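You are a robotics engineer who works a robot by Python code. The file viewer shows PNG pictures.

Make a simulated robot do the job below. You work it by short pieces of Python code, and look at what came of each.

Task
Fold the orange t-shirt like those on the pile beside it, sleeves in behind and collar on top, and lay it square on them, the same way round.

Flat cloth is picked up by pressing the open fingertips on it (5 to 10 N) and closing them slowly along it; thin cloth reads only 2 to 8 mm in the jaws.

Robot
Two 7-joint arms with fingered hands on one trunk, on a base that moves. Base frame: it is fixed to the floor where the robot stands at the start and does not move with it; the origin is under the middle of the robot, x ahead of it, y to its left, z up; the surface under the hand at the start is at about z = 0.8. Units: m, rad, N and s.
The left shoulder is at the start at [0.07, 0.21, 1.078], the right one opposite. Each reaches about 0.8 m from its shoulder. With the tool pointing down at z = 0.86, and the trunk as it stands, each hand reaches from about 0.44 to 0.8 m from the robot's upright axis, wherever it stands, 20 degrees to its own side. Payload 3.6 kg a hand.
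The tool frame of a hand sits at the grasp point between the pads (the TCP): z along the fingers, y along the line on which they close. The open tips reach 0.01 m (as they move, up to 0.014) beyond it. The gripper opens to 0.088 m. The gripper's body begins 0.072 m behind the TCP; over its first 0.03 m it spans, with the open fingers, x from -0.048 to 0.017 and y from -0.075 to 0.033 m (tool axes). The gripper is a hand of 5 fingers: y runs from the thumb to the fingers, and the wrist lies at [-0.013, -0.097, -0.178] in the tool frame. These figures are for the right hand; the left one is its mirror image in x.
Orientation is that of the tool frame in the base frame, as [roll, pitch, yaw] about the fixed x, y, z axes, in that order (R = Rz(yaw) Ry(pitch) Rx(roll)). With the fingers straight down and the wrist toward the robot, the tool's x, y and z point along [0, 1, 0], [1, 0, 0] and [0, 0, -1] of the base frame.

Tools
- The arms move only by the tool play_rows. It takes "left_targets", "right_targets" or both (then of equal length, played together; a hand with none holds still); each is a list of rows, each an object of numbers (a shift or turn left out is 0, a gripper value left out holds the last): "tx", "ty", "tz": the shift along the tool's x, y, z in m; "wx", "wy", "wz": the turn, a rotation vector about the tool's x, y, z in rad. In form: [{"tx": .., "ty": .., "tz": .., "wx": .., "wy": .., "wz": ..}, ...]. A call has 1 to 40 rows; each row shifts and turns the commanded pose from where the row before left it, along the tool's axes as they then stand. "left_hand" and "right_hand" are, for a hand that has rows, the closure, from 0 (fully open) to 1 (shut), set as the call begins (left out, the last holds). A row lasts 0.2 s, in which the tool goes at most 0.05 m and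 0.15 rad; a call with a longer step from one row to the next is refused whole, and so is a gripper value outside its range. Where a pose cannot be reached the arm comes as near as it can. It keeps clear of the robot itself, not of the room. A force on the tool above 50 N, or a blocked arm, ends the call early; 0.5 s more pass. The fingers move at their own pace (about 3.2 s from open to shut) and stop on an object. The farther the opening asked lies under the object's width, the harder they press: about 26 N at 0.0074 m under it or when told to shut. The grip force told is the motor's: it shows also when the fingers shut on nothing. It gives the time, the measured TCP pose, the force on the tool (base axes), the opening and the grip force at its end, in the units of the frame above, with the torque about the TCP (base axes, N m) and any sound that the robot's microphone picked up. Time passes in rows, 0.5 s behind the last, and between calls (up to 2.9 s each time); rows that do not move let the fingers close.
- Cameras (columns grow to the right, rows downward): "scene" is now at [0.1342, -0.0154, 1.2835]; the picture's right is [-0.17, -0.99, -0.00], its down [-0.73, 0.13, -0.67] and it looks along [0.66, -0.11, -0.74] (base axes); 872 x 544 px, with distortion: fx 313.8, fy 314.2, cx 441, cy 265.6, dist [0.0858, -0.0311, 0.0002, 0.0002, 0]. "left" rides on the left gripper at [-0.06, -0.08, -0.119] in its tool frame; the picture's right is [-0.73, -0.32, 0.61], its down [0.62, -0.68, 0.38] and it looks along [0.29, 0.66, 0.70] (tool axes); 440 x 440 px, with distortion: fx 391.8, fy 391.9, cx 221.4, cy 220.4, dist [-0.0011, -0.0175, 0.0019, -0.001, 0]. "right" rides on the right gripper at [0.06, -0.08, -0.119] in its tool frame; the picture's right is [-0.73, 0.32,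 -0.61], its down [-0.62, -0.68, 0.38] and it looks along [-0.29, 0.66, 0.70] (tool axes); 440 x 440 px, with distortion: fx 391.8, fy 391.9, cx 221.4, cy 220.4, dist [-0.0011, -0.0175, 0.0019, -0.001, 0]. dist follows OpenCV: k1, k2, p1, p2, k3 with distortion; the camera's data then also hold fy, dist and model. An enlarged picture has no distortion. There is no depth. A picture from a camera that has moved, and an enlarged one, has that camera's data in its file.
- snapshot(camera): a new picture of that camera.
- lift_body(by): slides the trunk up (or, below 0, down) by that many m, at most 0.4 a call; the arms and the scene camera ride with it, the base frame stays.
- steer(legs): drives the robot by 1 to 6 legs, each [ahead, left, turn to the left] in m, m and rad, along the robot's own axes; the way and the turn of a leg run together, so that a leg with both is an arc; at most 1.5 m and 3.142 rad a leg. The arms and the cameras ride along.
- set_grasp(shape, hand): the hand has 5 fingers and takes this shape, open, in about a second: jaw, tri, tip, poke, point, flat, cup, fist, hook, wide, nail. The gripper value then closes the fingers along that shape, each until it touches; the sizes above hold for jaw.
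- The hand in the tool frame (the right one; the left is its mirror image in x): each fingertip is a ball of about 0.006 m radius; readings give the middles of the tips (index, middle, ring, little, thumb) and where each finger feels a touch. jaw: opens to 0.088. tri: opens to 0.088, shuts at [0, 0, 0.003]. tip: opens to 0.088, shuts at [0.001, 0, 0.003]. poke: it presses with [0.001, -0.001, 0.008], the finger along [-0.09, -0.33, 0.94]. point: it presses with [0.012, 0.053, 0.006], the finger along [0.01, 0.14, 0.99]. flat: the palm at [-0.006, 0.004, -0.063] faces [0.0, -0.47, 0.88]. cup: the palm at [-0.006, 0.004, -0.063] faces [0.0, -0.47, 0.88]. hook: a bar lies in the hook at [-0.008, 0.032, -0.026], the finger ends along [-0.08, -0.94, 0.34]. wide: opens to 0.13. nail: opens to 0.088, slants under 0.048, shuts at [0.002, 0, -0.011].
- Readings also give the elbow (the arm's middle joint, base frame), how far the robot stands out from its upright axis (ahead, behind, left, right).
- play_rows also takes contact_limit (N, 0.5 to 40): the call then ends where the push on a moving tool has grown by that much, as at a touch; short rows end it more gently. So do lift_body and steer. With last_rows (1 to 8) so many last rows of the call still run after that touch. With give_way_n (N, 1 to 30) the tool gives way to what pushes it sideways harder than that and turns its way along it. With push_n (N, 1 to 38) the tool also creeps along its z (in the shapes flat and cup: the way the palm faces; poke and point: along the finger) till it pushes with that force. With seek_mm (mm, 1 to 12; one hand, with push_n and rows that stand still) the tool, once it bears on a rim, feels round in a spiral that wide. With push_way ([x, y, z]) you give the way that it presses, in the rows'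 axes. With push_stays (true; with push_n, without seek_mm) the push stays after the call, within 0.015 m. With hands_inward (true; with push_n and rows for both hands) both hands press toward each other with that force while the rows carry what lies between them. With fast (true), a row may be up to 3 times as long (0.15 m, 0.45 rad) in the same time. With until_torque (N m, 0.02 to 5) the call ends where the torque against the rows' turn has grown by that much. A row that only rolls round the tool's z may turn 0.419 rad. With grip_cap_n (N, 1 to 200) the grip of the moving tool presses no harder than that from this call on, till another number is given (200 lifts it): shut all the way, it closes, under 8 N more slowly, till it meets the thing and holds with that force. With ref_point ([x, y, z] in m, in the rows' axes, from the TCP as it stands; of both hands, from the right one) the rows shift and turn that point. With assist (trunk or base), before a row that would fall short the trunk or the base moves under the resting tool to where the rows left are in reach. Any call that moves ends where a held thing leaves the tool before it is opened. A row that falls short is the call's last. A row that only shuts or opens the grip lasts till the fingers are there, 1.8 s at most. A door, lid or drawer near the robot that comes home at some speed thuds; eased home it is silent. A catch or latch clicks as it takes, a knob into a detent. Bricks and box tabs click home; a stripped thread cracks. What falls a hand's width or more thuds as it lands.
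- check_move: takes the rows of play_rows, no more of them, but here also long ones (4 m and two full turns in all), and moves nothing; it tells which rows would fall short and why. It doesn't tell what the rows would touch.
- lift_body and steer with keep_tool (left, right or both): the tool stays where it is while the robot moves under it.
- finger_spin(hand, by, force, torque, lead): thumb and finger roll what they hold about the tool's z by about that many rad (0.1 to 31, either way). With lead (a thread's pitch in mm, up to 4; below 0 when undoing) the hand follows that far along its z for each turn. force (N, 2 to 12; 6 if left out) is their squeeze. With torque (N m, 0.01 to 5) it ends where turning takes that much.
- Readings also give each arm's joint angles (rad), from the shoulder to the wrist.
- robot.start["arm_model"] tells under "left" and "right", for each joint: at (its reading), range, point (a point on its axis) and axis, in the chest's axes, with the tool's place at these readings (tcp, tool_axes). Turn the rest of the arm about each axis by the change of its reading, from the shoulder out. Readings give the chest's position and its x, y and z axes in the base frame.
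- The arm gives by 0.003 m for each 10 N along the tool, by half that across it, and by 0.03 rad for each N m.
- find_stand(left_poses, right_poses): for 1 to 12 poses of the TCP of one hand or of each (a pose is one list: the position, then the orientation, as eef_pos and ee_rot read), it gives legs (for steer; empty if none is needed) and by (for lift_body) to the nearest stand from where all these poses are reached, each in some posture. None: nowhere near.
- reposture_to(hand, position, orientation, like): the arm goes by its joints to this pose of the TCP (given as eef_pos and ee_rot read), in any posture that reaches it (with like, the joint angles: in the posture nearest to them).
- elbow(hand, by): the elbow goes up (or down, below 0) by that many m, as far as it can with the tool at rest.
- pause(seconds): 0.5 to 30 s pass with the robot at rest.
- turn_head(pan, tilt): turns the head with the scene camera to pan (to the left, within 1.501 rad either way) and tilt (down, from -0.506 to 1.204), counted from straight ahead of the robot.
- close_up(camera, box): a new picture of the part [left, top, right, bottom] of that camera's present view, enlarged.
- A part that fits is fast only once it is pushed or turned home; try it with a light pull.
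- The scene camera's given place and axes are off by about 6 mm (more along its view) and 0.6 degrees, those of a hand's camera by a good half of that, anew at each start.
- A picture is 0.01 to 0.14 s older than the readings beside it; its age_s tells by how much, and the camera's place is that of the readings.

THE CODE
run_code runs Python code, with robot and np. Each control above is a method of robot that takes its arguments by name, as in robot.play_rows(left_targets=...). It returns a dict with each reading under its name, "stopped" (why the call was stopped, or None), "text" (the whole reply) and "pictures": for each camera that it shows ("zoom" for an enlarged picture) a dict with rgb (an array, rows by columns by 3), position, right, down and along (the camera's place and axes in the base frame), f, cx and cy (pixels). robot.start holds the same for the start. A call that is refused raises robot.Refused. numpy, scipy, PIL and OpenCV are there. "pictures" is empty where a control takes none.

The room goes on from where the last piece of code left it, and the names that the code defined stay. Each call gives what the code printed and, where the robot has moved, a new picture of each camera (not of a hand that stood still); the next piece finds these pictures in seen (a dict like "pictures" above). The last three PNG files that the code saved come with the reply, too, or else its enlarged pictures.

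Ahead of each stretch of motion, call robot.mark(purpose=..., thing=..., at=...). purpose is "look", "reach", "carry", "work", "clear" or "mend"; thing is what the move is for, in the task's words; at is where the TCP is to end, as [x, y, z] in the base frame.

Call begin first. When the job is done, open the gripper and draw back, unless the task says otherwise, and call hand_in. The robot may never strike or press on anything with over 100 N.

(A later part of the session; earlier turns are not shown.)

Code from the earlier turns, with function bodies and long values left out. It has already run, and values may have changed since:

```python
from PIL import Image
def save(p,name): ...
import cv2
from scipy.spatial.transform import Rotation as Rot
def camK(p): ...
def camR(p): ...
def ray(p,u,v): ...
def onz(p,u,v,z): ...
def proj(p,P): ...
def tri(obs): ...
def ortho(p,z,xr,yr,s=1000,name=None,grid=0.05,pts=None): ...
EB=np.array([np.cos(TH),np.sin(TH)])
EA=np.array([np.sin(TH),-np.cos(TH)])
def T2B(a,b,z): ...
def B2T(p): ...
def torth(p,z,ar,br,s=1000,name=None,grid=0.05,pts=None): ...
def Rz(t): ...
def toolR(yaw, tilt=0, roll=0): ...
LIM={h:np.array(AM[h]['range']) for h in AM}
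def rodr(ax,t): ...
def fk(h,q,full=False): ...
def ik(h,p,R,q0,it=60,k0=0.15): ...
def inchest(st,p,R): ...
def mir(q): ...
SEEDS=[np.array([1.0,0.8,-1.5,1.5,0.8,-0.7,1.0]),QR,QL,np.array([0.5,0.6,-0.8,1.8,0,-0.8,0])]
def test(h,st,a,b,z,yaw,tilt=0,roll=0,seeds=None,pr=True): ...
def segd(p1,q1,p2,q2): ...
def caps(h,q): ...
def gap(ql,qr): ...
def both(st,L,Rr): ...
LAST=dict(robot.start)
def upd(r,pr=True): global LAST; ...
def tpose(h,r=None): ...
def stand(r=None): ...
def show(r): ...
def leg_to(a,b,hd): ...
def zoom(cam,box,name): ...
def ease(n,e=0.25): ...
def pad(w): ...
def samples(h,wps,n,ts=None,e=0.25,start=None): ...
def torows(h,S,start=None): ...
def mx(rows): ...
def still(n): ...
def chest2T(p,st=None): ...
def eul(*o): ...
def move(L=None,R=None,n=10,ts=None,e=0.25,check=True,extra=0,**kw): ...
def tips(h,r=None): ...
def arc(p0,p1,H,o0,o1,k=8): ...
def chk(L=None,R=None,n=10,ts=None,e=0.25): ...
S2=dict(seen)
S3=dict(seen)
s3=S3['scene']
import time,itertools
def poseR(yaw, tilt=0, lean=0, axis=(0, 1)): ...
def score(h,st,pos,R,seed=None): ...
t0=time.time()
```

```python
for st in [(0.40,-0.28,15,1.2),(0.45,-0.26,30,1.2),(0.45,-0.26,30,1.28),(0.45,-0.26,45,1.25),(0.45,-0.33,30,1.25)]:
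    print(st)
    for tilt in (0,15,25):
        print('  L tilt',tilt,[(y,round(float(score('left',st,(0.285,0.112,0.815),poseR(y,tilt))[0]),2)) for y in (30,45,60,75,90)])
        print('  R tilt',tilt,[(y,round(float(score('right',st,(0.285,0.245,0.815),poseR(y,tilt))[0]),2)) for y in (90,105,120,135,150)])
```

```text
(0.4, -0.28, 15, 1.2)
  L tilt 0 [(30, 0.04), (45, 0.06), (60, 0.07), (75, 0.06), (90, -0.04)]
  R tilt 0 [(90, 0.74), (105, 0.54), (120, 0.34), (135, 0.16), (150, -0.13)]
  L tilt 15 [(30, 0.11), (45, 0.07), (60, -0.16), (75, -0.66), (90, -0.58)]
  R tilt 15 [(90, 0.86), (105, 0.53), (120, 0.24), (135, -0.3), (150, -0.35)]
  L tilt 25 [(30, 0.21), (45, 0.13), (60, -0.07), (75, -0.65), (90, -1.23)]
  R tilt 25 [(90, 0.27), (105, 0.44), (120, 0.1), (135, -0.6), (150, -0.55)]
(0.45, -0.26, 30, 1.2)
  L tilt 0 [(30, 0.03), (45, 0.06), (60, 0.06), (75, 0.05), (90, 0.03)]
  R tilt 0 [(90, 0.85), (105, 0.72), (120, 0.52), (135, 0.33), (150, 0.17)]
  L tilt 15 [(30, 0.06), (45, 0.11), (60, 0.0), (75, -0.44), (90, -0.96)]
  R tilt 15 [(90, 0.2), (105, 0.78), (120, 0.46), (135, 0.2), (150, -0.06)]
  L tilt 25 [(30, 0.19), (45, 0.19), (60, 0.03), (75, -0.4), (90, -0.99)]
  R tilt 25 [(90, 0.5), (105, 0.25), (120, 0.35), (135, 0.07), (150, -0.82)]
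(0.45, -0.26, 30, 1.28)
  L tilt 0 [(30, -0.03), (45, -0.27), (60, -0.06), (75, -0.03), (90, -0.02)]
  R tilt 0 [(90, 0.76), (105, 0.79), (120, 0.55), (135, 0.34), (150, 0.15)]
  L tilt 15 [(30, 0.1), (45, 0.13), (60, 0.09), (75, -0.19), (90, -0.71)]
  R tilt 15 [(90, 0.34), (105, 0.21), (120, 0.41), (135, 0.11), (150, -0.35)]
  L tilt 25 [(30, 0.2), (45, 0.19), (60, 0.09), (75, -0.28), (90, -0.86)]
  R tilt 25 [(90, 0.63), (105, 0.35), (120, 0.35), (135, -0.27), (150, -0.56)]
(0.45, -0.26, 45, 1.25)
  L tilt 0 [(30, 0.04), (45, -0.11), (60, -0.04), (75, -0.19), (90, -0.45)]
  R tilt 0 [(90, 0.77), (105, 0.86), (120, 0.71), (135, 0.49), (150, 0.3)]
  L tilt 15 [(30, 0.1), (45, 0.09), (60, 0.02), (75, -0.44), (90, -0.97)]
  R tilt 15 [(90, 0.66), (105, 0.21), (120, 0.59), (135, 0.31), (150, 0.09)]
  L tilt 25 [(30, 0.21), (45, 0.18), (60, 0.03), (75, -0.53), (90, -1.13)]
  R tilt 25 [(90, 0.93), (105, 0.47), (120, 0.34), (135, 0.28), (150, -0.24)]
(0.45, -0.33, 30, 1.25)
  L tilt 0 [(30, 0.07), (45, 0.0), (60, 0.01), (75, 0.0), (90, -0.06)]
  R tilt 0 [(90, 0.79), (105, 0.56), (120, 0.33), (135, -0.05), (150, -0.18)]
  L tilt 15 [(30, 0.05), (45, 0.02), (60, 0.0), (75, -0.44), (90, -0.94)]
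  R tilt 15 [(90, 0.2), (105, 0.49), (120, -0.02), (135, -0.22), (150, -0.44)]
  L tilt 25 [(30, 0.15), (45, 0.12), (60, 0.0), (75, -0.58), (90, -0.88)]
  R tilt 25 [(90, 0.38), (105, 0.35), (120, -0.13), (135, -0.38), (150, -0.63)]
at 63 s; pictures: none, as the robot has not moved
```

```python
def scan(h,st,pos,R,steps=26):
    p,Rc=inchest(st,T2B(*pos),R);lo,hi=LIM[h].T
    def solve(q,n=6):
        for i in range(n):
            pp,RR,pts,axs=fk(h,q,True);e=np.r_[p-pp,0.3*Rot.from_matrix(Rc@RR.T).as_rotvec()]
            J=np.vstack([np.cross(axs,pp-pts).T,0.3*axs.T])
            if np.linalg.norm(e)<3e-4: break
            dq=J.T@np.linalg.solve(J@J.T+2e-5*np.eye(6),e);q=q+dq*min(1,0.35/np.abs(dq).max())
        return q,np.linalg.norm(e),J
    q0,e,J0=solve(ik(h,p,Rc,SEEDS[0],it=15)[0],25)
    if e>2e-3: return -1.0,q0
    def mg(q):
        m=np.minimum(q-lo,hi-q);m[3]=min(hi[3]-q[3],q[3]-0.3);return m.min()
    best=(mg(q0),q0)
    for sg in (1,-1):
        q=q0;J=J0;d=None
        for k in range(steps//2):
            n=np.linalg.svd(J)[2][-1];n=n*(sg*np.sign(n[2]) if d is None else np.sign(n@d));d=n
            q,e,J=solve(q+0.17*n)
            if e<2e-3 and mg(q)>best[0]: best=(mg(q),q)
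    return best
t0=time.time();res=[]
for a,b,hd,zt in itertools.product((0.36,0.42,0.48),(-0.22,-0.28,-0.34),(0,15,30,45),(1.2,1.28)):
    st=(a,b,hd,zt)
    ml=[scan('left',st,(0.285,0.112,0.815),poseR(y,12))[0] for y in (35,55)];mr=[scan('right',st,(0.285,0.245,0.815),poseR(y,12))[0] for y in (115,130)]
    res.append((min(ml[1],mr[0]),st,np.round(ml,2),np.round(mr,2)))
for x in sorted(res,key=lambda x:-x[0])[:14]: print(x[1:])
print(time.time()-t0)
```

```text
((0.48, -0.22, 30, 1.28), array([0.35, 0.19]), array([0.7 , 0.47]))
((0.48, -0.22, 15, 1.28), array([0.36, 0.18]), array([ 0.41, -1.  ]))
((0.48, -0.22, 45, 1.28), array([0.34, 0.17]), array([0.94, 0.6 ]))
((0.48, -0.28, 30, 1.28), array([0.31, 0.13]), array([ 0.46, -1.  ]))
((0.42, -0.22, 30, 1.28), array([0.28, 0.13]), array([0.71, 0.5 ]))
((0.42, -0.22, 45, 1.28), array([0.28, 0.11]), array([0.94, 0.58]))
((0.42, -0.22, 15, 1.28), array([0.28, 0.1 ]), array([0.57, 0.32]))
((0.48, -0.28, 45, 1.28), array([0.28, 0.1 ]), array([0.65, 0.42]))
((0.48, -0.22, 15, 1.2), array([0.25, 0.09]), array([0.6 , 0.35]))
((0.48, -0.22, 30, 1.2), array([0.24, 0.08]), array([0.73, 0.52]))
((0.48, -0.34, 30, 1.2), array([0.16, 0.06]), array([ 0.32, -1.  ]))
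((0.48, -0.22, 45, 1.2), array([0.2 , 0.06]), array([0.82, 0.61]))
((0.42, -0.28, 30, 1.28), array([0.25, 0.05]), array([0.53, 0.28]))
((0.42, -0.22, 30, 1.2), array([0.17, 0.05]), array([0.73, 0.52]))
3.7562100887298584
at 63 s; pictures: none, as the robot has not moved
```

```python
res=[]
for a,b,hd,zt in itertools.product((0.306,0.36,0.42,0.48),(-0.22,-0.282),(0,15,30),(1.18,1.26)):
    st=(a,b,hd,zt)
    ml=[scan('left',st,p,poseR(-90,0,l))[0] for p,l in (((0.51,0.122,0.815),0),((0.29,0.122,0.98),-10),((0.10,0.122,0.84),-20))]
    mr=[scan('right',st,p,poseR(90,0,l))[0] for p,l in (((0.51,0.238,0.815),0),((0.29,0.24,0.98),-10),((0.10,0.245,0.84),-15))]
    res.append((min(ml+mr),st,np.round(ml,2),np.round(mr,2)))
for x in sorted(res,key=lambda x:-x[0])[:12]: print(x[1:])
print([x[1:] for x in res if x[1][0]==0.306 and x[1][1]==-0.282 and x[1][2]==0])
```

```text
((0.36, -0.22, 15, 1.18), array([0.29, 0.41, 0.42]), array([0.65, 0.57, 0.33]))
((0.36, -0.22, 15, 1.26), array([0.26, 0.48, 0.43]), array([0.85, 0.61, 0.23]))
((0.42, -0.22, 30, 1.18), array([0.2 , 0.56, 0.22]), array([0.47, 0.53, 0.51]))
((0.42, -0.22, 30, 1.26), array([0.17, 0.64, 0.19]), array([0.68, 0.57, 0.44]))
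((0.36, -0.282, 15, 1.18), array([0.21, 0.64, 0.35]), array([0.68, 0.55, 0.15]))
((0.306, -0.22, 15, 1.18), array([0.11, 0.44, 0.53]), array([0.7 , 0.54, 0.51]))
((0.306, -0.22, 0, 1.18), array([0.41, 0.21, 0.56]), array([0.62, 0.59, 0.11]))
((0.306, -0.22, 15, 1.26), array([0.08, 0.52, 0.53]), array([0.76, 0.58, 0.47]))
((0.42, -0.282, 30, 1.18), array([0.06, 0.48, 0.08]), array([0.71, 0.55, 0.4 ]))
((0.48, -0.22, 30, 1.18), array([0.37, 0.47, 0.05]), array([0.46, 0.57, 0.22]))
((0.36, -0.22, 30, 1.18), array([0.02, 0.65, 0.34]), array([0.52, 0.4 , 0.59]))
((0.306, -0.282, 15, 1.18), array([0.01, 0.7 , 0.45]), array([0.6 , 0.53, 0.44]))
[((0.306, -0.282, 0, 1.18), array([0.37, 0.45, 0.52]), array([ 0.52,  0.52, -1.  ])), ((0.306, -0.282, 0, 1.26), array([0.3 , 0.53, 0.66]), array([ 0.54,  0.56, -1.  ]))]
at 63 s; pictures: none, as the robot has not moved
```

```python
robot.mark(purpose='reach',thing='orange t-shirt, hem corners for the half fold',at=T2B(0.52,0.237,0.85).tolist())
r=upd(robot.turn_head(pan=0.0,tilt=0.98),False)
r=upd(robot.steer(legs=[leg_to(0.37,-0.22,18)]))
L=[(0.33,0.17,0.93,-70,0),(0.48,0.12,0.885,-88,0),(0.512,0.115,0.85,-92,0)]
R=[(0.50,0.30,0.92,72,0),(0.52,0.25,0.88,85,0),(0.524,0.237,0.85,88,0)]
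chk(L=L,R=R,n=16)
```

```text
t 66.1 stopped None stand [ 0.371 -0.226 17.835  1.177]
  l [0.131, 0.24, 0.97, -37.272, 0.023, -0.286] F [0.3, 0.1, 0.0] w 0.0394 g 0.0 q [1.41, 0.8, -1.45, 1.87, 1.39, -0.96, 0.12]
  r [0.463, 0.351, 0.941, 58.011, 0.206, -0.172] F [-0.4, -1.1, 0.1] w 0.039 g 0.0 q [1.2, 1.21, -1.31, 1.86, 1.47, -0.88, -0.09]
[(np.float64(0.036), np.float64(0.088)), (np.float64(0.013), np.float64(0.048))] ['every row is in reach']
at 66 s; pictures: scene, right, left
```

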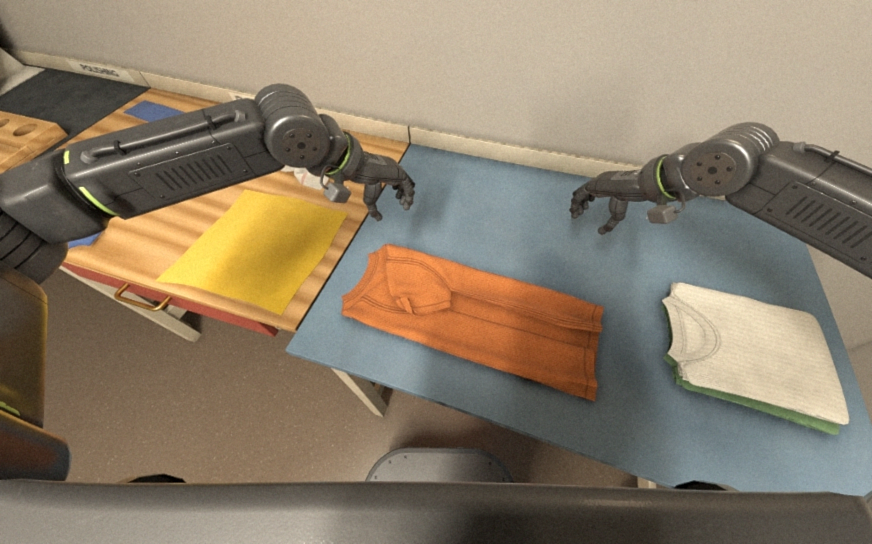

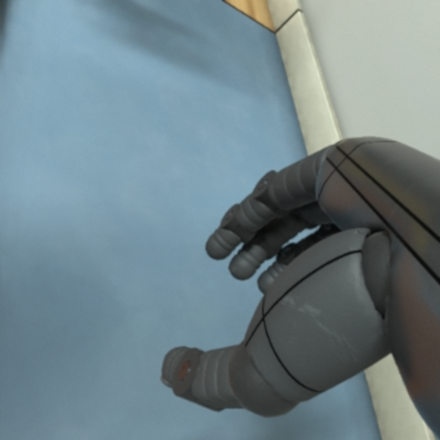

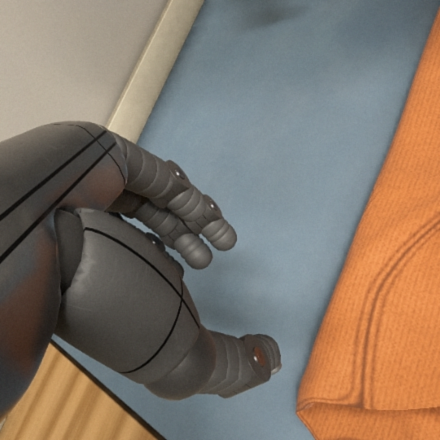

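```python
S4=dict(seen);s4=S4['scene']
def rel(p):
    x,y,t=LAST['robot x, y, heading'];return (Rz(-t)@(p-np.array([x,y,0]))).round(3).tolist()
for nm,(u,v) in dict(wl=(155,475),wr=(697,482),front=(440,448),fl=(367,480),fr=(515,482)).items(): print(nm,[rel(onz(s4,u,v,z)) for z in (0.1,0.3,0.7,1.0,1.1)])
Z=zoom('scene',[325,225,625,415],'z1.png');torth(Z,0.806,(0,0.62),(0.03,0.36),s=1500,name='o.png');
ZP=zoom('scene',[645,270,865,445],'z2.png');torth(ZP,0.832,(0.58,0.95),(0.08,0.42),s=1500,name='o2.png');
def longchk(L,R):
    t=robot.check_move(left_targets=torows('left',[pad(w) for w in L]),right_targets=torows('right',[pad(w) for w in R]))['text'];print([l for l in t.split('\n') if 'fingertips' not in l])
AL=arc((0.512,0.115,0.812),(0.10,0.125,0.84),0.16,(-92,0),(-92,22));AR=arc((0.524,0.237,0.812),(0.108,0.247,0.84),0.16,(88,0),(88,-18))
longchk(L+[(0.512,0.115,0.812,-92,0)]+AL,R+[(0.524,0.237,0.812,88,0)]+AR)
```

```text
wl [[0.164, 0.93, 0.1], [0.159, 0.784, 0.3], [0.148, 0.492, 0.7], [0.139, 0.273, 1.0], [0.136, 0.2, 1.1]]
wr [[0.147, -0.821, 0.1], [0.144, -0.691, 0.3], [0.139, -0.433, 0.7], [0.134, -0.238, 1.0], [0.133, -0.174, 1.1]]
front [[0.225, 0.006, 0.1], [0.21, 0.005, 0.3], [0.18, 0.004, 0.7], [0.157, 0.003, 1.0], [0.149, 0.003, 1.1]]
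fl [[0.139, 0.244, 0.1], [0.137, 0.206, 0.3], [0.134, 0.13, 0.7], [0.132, 0.073, 1.0], [0.131, 0.054, 1.1]]
fr [[0.135, -0.239, 0.1], [0.134, -0.201, 0.3], [0.132, -0.125, 0.7], [0.131, -0.068, 1.0], [0.13, -0.049, 1.1]]
['every row is in reach']
at 66 s; pictures: scene, o.png, z2.png, o2.png
```

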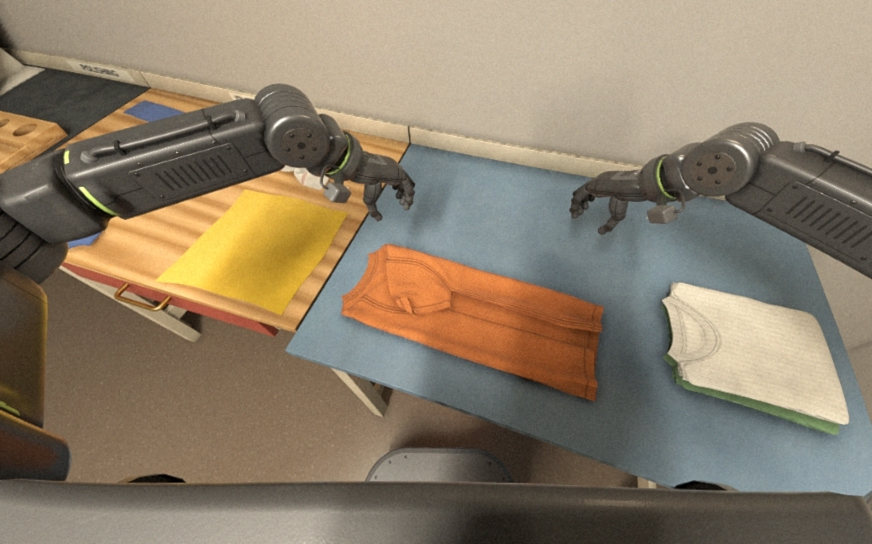

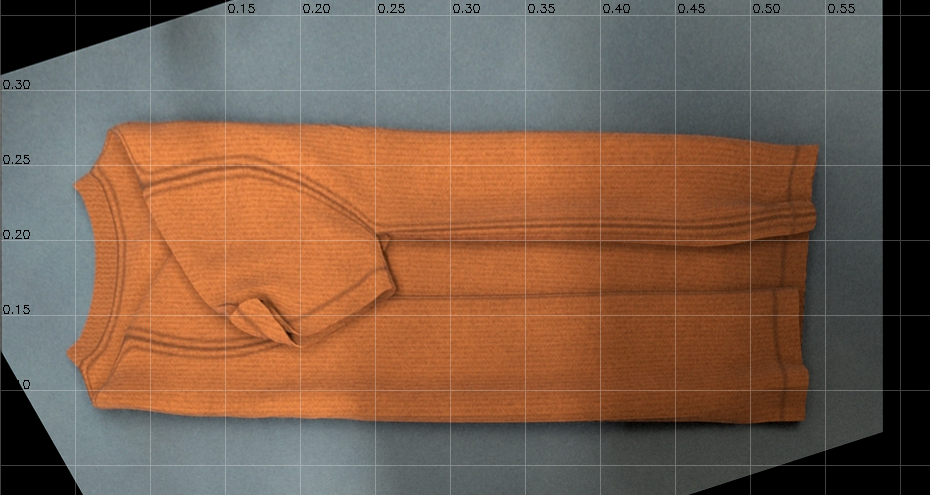

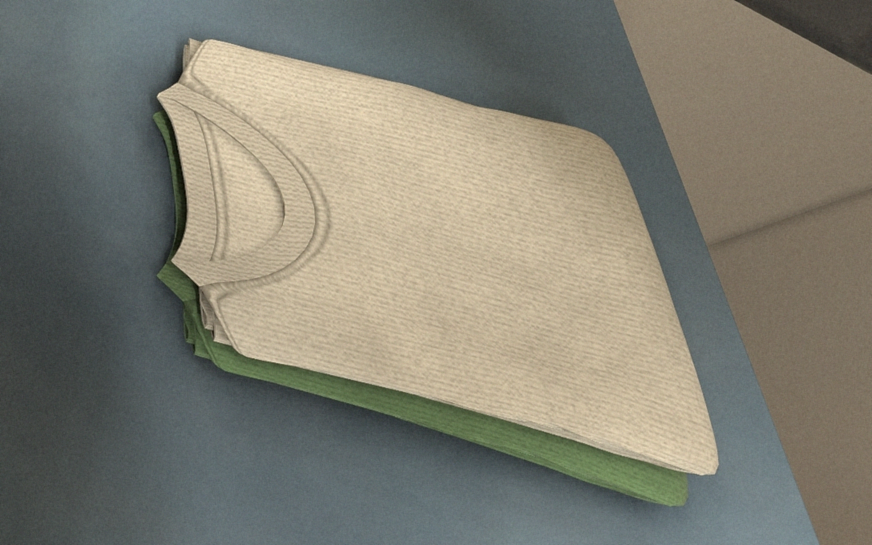

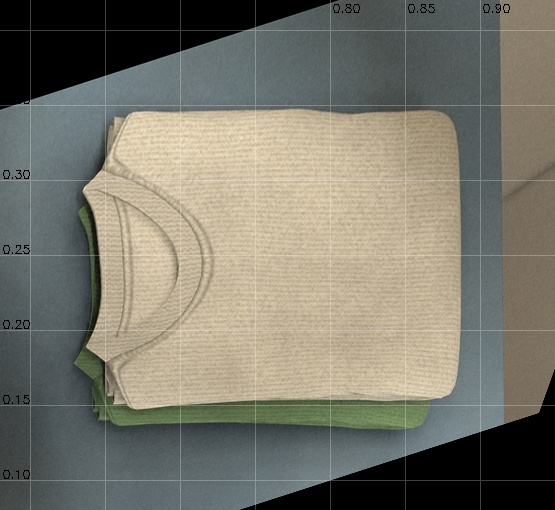

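```python
L=[(0.33,0.17,0.93,-70,0),(0.485,0.12,0.885,-88,0),(0.522,0.115,0.845,-92,0)]
R=[(0.50,0.30,0.92,72,0),(0.525,0.25,0.88,85,0),(0.530,0.237,0.845,88,0)]
r=move(L=L,R=R,n=16)
a=torth(seen['left'],0.808,(0.42,0.62),(0.04,0.32),s=2200,pts=tips('left'),grid=0.025);b=torth(seen['right'],0.808,(0.42,0.62),(0.04,0.32),s=2200,pts=tips('right'),grid=0.025)
Image.fromarray(np.hstack([a,b])).save('o.png')
```

```text
t 69.9 stopped None stand [ 0.371 -0.226 17.777  1.177]
  l [0.522, 0.116, 0.844, -92.105, -0.206, -0.115] F [0.1, 0.0, 0.3] w 0.0394 g 0.0 q [1.07, -0.17, -1.62, 1.52, 1.24, -0.96, -0.28]
  r [0.531, 0.239, 0.844, 87.919, -0.091, 0.229] F [-0.1, 0.0, 0.7] w 0.039 g 0.0 q [0.92, 1.44, -1.39, 1.96, 1.88, -0.74, -1.0]
at 70 s; pictures: scene, right, left, o.png
```

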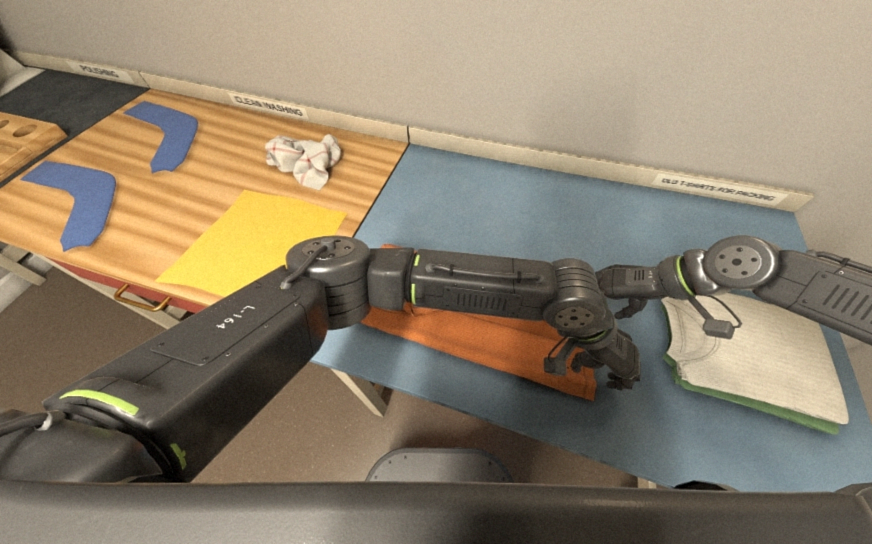

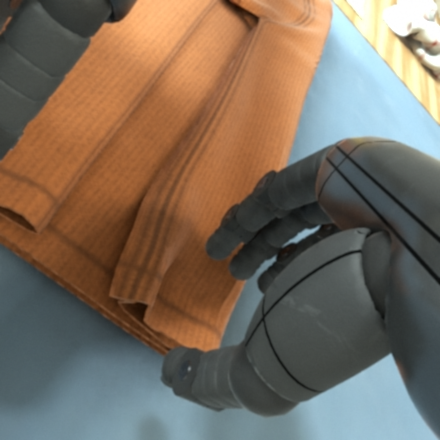

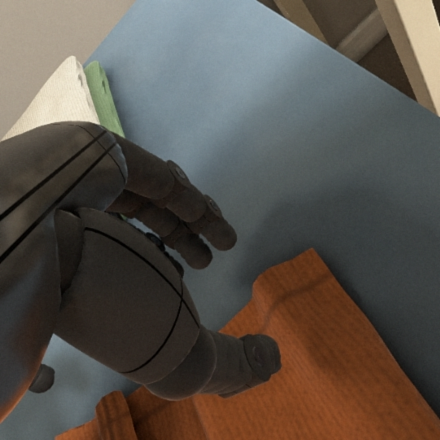

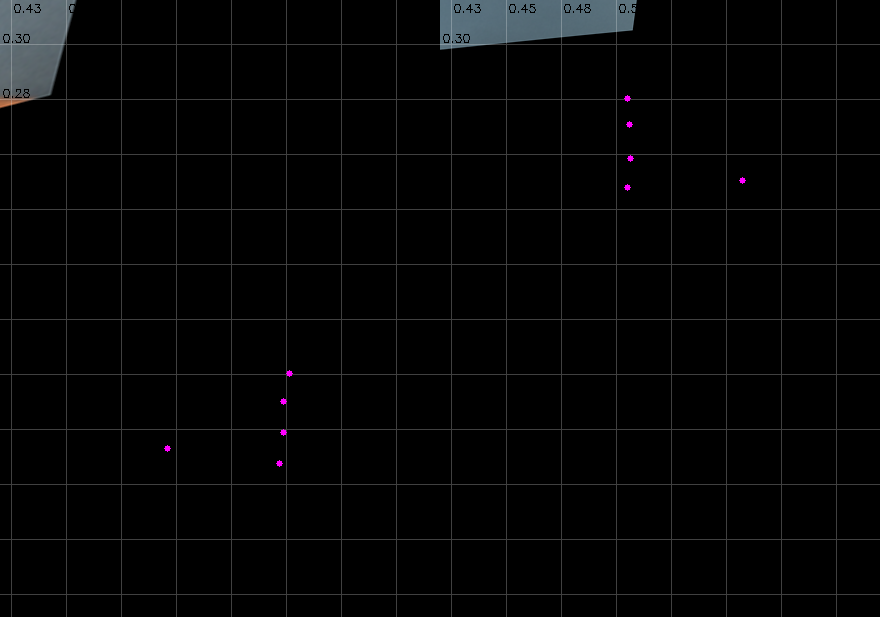

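```python
a=torth(seen['left'],0.806,(0.42,0.62),(0.04,0.32),s=2200,pts=tips('left'),grid=0.025);b=torth(seen['right'],0.803,(0.42,0.62),(0.04,0.32),s=2200,pts=tips('right'),grid=0.025)
Image.fromarray(np.hstack([a,b])).save('o.png')
```

```text
at 70 s; pictures: o.png
```

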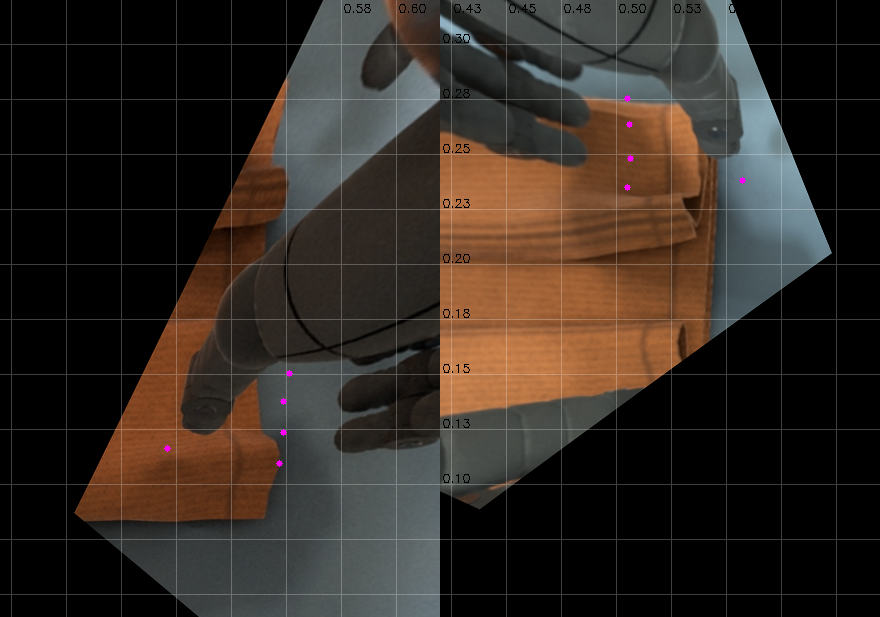

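```python
robot.mark(purpose='reach',thing='orange t-shirt, hem corners',at=T2B(0.531,0.237,0.812).tolist())
r=move(L=[(0.523,0.118,0.817,-92,-2)],R=[(0.531,0.237,0.817,88,4)],n=5,e=0.3)
r=upd(robot.play_rows(left_targets=still(6),right_targets=still(6),push_n=7))
r=upd(robot.play_rows(left_targets=still(9),right_targets=still(9),push_n=7,left_hand=1.0,right_hand=1.0))
Z=zoom('scene',[500,250,700,420],'z1.png')
```

```text
t 72.3 stopped None stand [ 0.371 -0.226 17.777  1.178]
  l [0.523, 0.118, 0.817, -92.108, -1.81, -0.115] F [0.2, 0.0, -0.2] w 0.0394 g 0.0 q [0.99, -0.19, -1.61, 1.44, 1.19, -0.98, -0.34]
  r [0.53, 0.236, 0.817, 87.93, 3.815, -0.172] F [-0.1, -0.3, 1.1] w 0.039 g 0.1 q [0.84, 1.42, -1.4, 1.9, 2.01, -0.64, -1.18]
t 74.1 stopped None stand [ 0.371 -0.226 17.777  1.178]
  l [0.523, 0.118, 0.812, -92.111, -2.211, -0.172] F [0.1, -0.3, 7.7] w 0.0387 g 0.0 q [0.98, -0.2, -1.61, 1.42, 1.18, -0.98, -0.35]
  r [0.53, 0.236, 0.812, 87.873, 3.873, -0.172] F [-0.4, -0.2, 3.5] w 0.0399 g 0.0 q [0.83, 1.4, -1.4, 1.89, 2.02, -0.63, -1.2]
t 78.0 stopped None stand [ 0.371 -0.226 17.777  1.178]
  l [0.523, 0.118, 0.812, -92.223, -1.982, -0.115] F [0.8, 0.6, 7.0] w 0.0 g 25.9 q [0.98, -0.2, -1.61, 1.42, 1.19, -0.98, -0.35]
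  r [0.529, 0.237, 0.813, 87.879, 4.217, -0.23] F [0.2, 1.0, 7.5] w 0.0 g 25.7 q [0.83, 1.41, -1.4, 1.88, 2.03, -0.63, -1.21]
at 78 s; pictures: scene, right, left, z1.png
```

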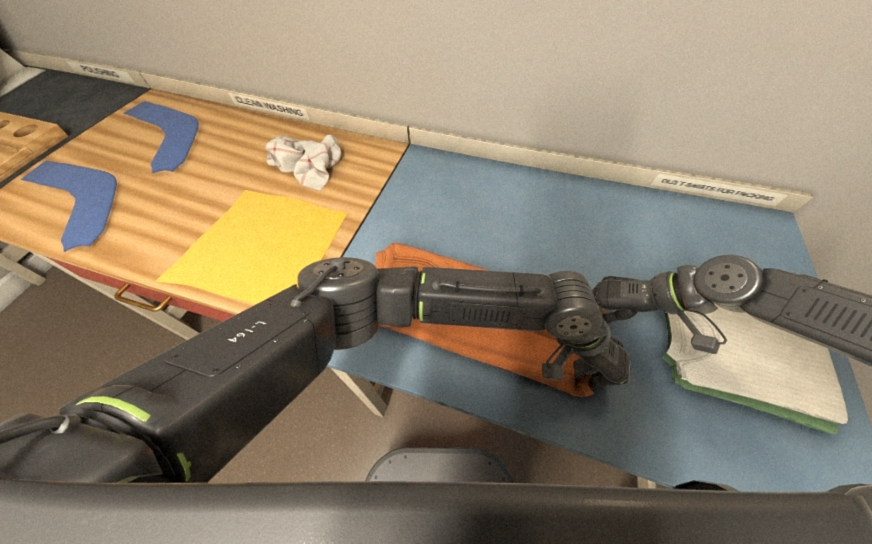

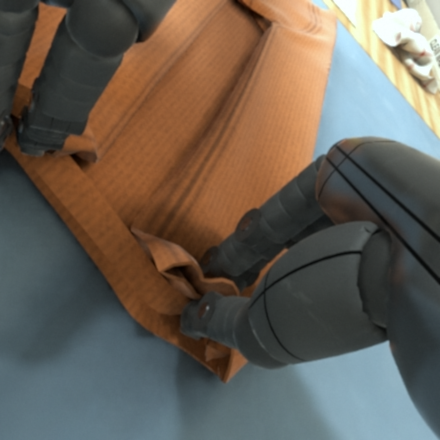

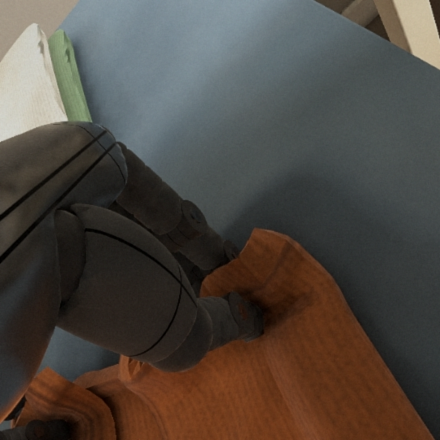

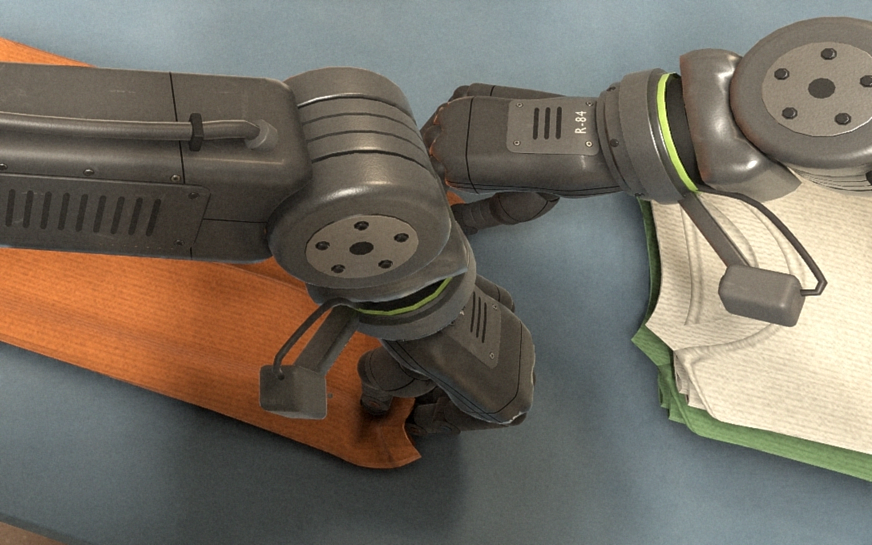

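```python
Z=zoom('scene',[330,220,470,340],'z1.png');torth(Z,0.806,(0,0.3),(0.03,0.36),s=1500,name='o.png');
a=zoom('right',[0,80,300,390],'z3.png');b=zoom('left',[0,190,360,440],'z3.png')
Image.fromarray(np.hstack([cv2.resize(a['rgb'],(600,600)),cv2.resize(b['rgb'],(600,600))])).save('z3.png')
```

```text
at 78 s; pictures: z1.png, o.png, z3.png
```

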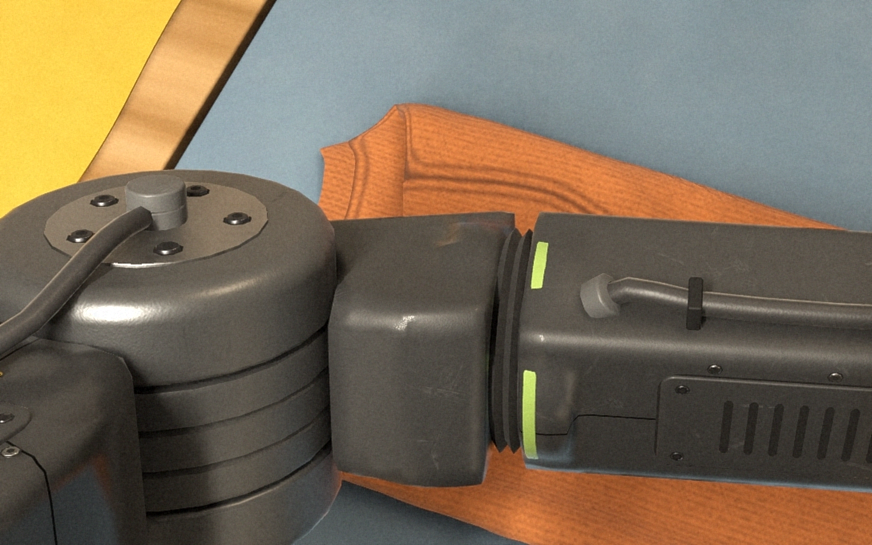

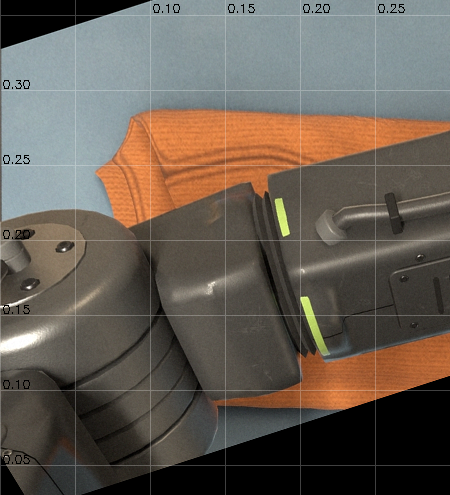

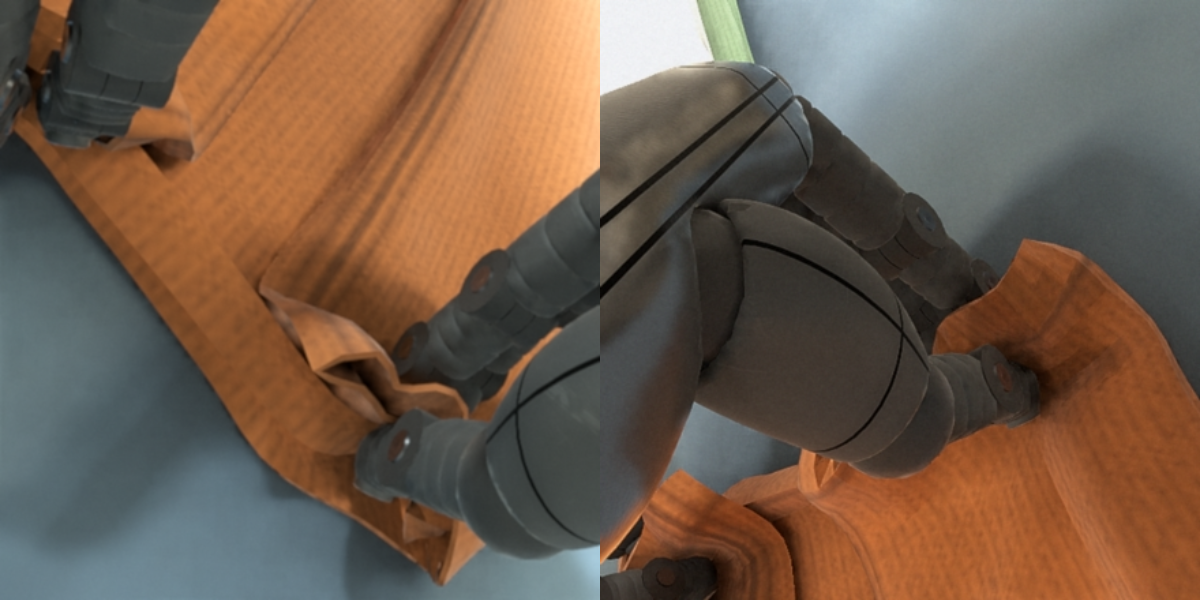

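```python
AL=arc(tpose('left')[:3],(0.112,0.130,0.848),0.155,(-92,-2),(-92,24));AR=arc(tpose('right')[:3],(0.118,0.249,0.848),0.155,(88,4),(88,-20))
robot.mark(purpose='work',thing='orange t-shirt: fold the hem half up to the shoulders',at=T2B(0.114,0.249,0.835).tolist())
r=move(L=AL,R=AR,n=30,ts=np.linspace(0,1,9),e=0.12,extra=1)
Z=zoom('scene',[320,200,540,380],'z1.png');torth(Z,0.815,(0,0.4),(0.03,0.36),s=1800,name='o.png');
```

```text
t 85.2 stopped None stand [ 0.371 -0.226 17.777  1.177]
  l [0.112, 0.128, 0.844, -91.927, 24.327, 0.126] F [-0.2, -0.2, -0.2] w 0.0 g 26.0 q [0.74, 0.86, -1.05, 1.57, 2.15, -1.26, -1.58]
  r [0.118, 0.248, 0.845, 88.221, -20.202, -0.122] F [-1.9, 0.8, 0.9] w 0.0 g 26.0 q [1.31, -0.0, -1.6, 1.06, 1.4, -1.13, -0.16]
at 85 s; pictures: scene, right, left, z1.png, o.png
```

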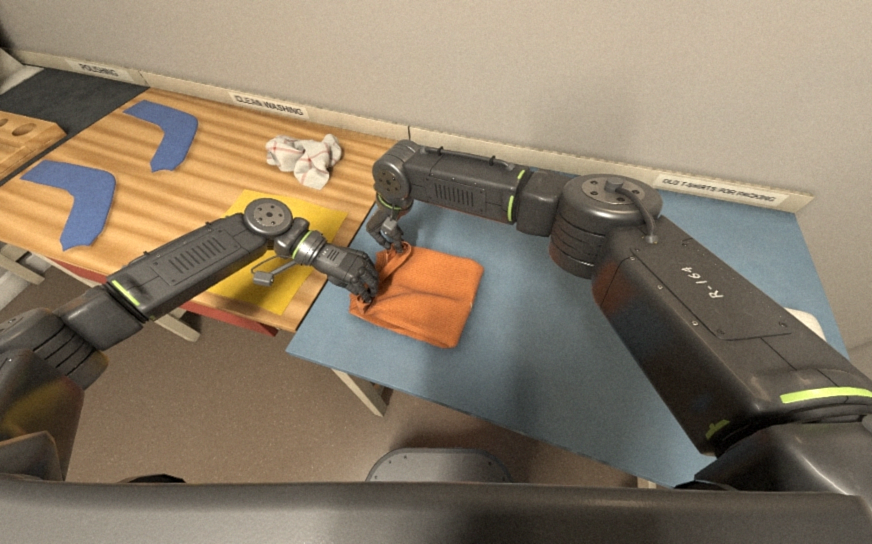

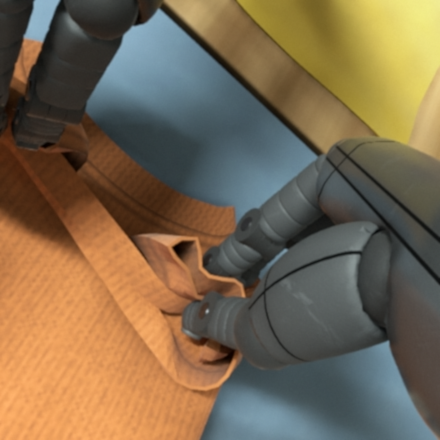

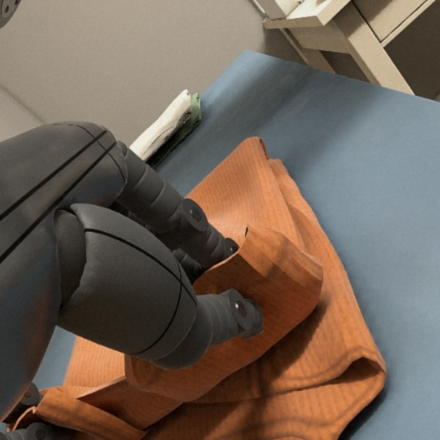

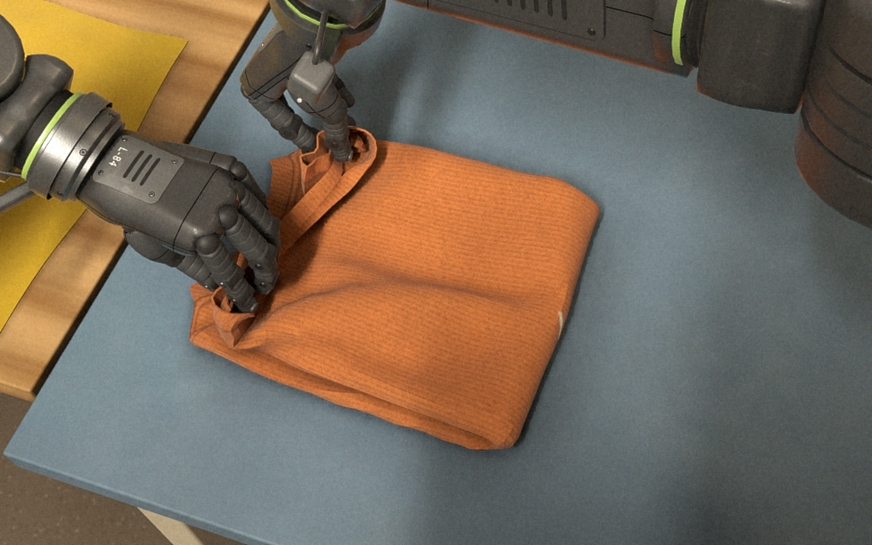

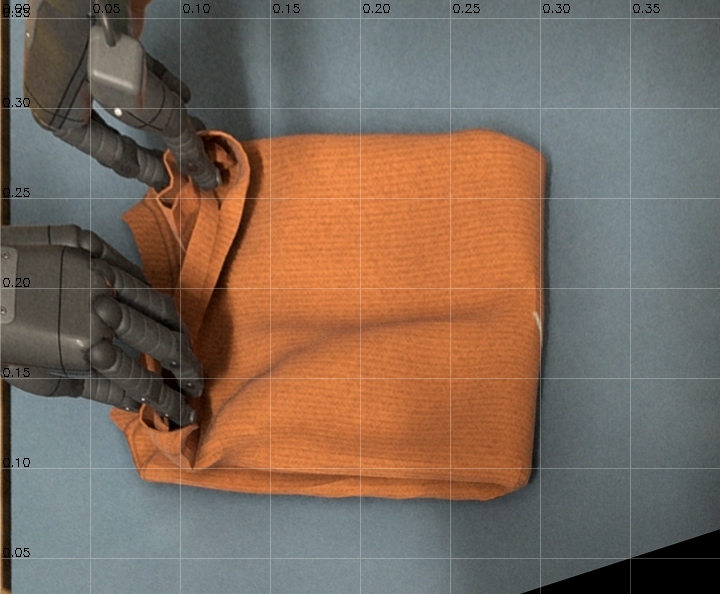

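```python
r=move(L=[(0.111,0.128,0.835,-92,25)],R=[(0.117,0.248,0.835,88,-24)],n=3)
robot.mark(purpose='clear',thing='orange t-shirt',at=T2B(0.07,0.249,0.86).tolist())
r=upd(robot.play_rows(left_targets=still(4),right_targets=still(4),left_hand=0.66,right_hand=0.66))
Z=zoom('scene',[320,200,540,380],'z1.png')
```

```text
t 86.5 stopped None stand [ 0.371 -0.226 17.777  1.177]
  l [0.11, 0.128, 0.835, -92.008, 24.9, 0.316] F [-0.3, -0.7, 0.7] w 0.0 g 25.9 q [0.73, 0.84, -1.05, 1.54, 2.15, -1.27, -1.61]
  r [0.117, 0.247, 0.835, 88.109, -23.812, 0.188] F [-1.5, 1.5, 0.8] w 0.0 g 26.1 q [1.3, -0.07, -1.62, 0.96, 1.41, -1.17, -0.19]
t 88.5 stopped None stand [ 0.371 -0.226 17.777  1.177]
  l [0.11, 0.128, 0.835, -91.898, 24.9, 0.19] F [-0.4, -0.8, 0.4] w 0.0309 g 0.0 q [0.73, 0.85, -1.05, 1.54, 2.15, -1.27, -1.61]
  r [0.117, 0.247, 0.835, 88.109, -23.812, 0.188] F [-1.8, 1.1, 0.5] w 0.0244 g 0.5 q [1.3, -0.07, -1.62, 0.96, 1.41, -1.17, -0.19]
at 88 s; pictures: scene, right, left, z1.png
```

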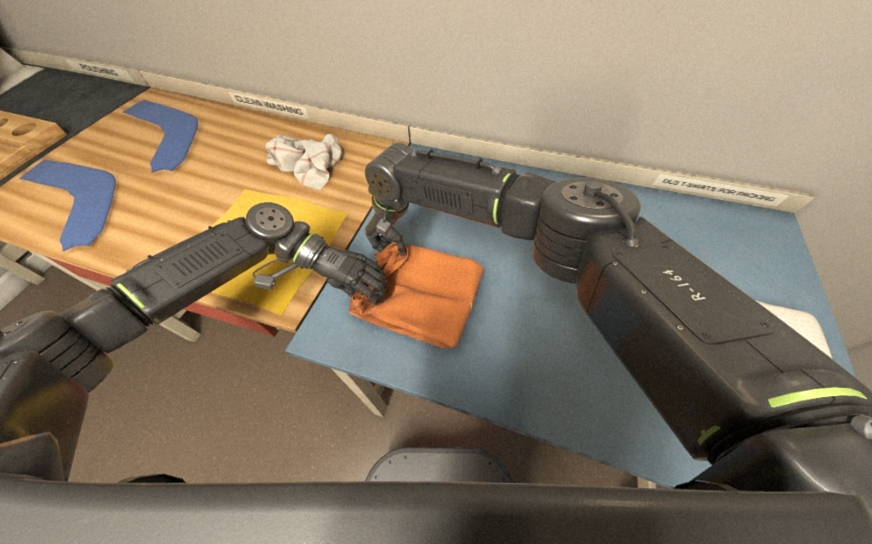

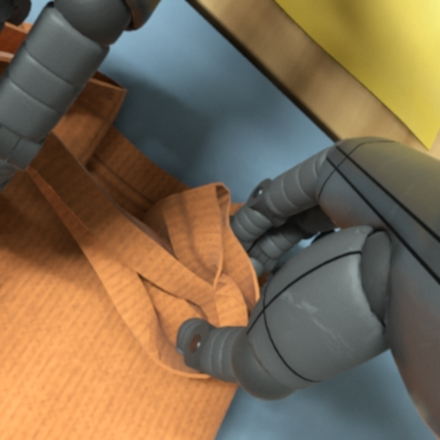

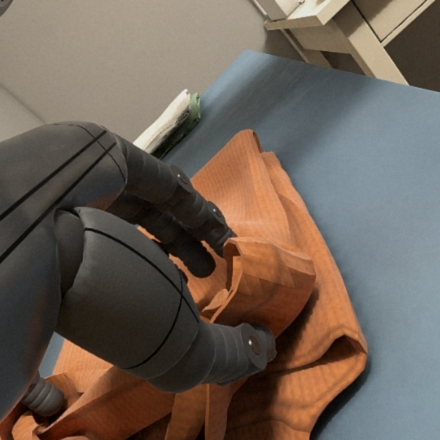

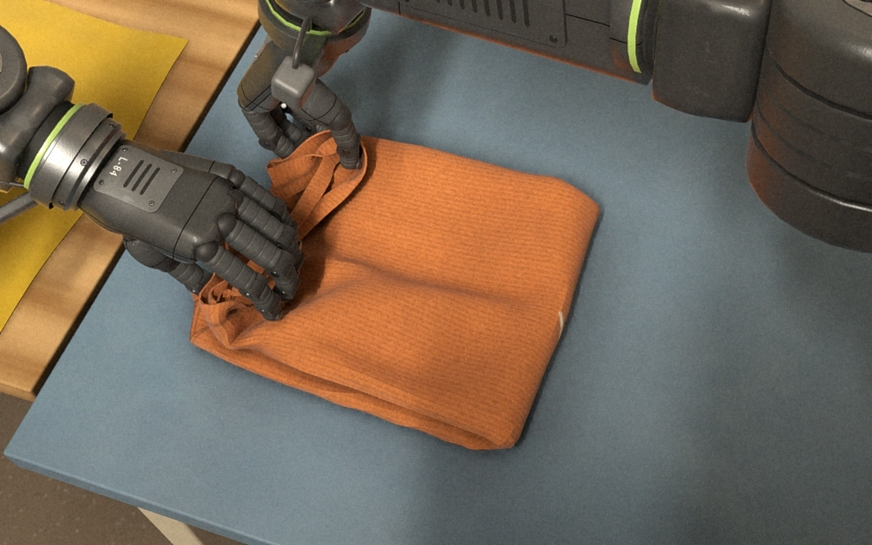

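```python
L=[(0.085,0.128,0.831,-92,22),(0.055,0.128,0.829,-92,18),(0.042,0.125,0.85,-88,12),(0.06,0.11,0.91,-70,5)]
R=[(0.092,0.247,0.830,88,-20),(0.062,0.247,0.827,88,-15),(0.052,0.25,0.85,88,-10),(0.09,0.28,0.91,88,-3)]
chk(L=L,R=R,n=14,e=0.15)
r=move(L=L,R=R,n=14,e=0.15)
Z=zoom('scene',[320,200,540,380],'z1.png');torth(Z,0.815,(0,0.4),(0.03,0.36),s=1800,name='o.png');
```

```text
[(np.float64(0.015), np.float64(0.062)), (np.float64(0.016), np.float64(0.043))] ['every row is in reach']
t 91.9 stopped None stand [ 0.371 -0.226 17.777  1.177]
  l [0.06, 0.109, 0.91, -70.088, 4.904, -0.173] F [-0.3, 0.0, -0.2] w 0.0309 g 0.1 q [1.0, 1.19, -1.22, 2.0, 1.89, -1.0, -0.95]
  r [0.09, 0.28, 0.91, 87.926, -3.3, 0.115] F [-0.7, 0.1, 0.1] w 0.0304 g 0.1 q [1.34, 0.1, -1.47, 1.13, 1.46, -0.97, -0.24]
at 92 s; pictures: scene, right, left, z1.png, o.png
```

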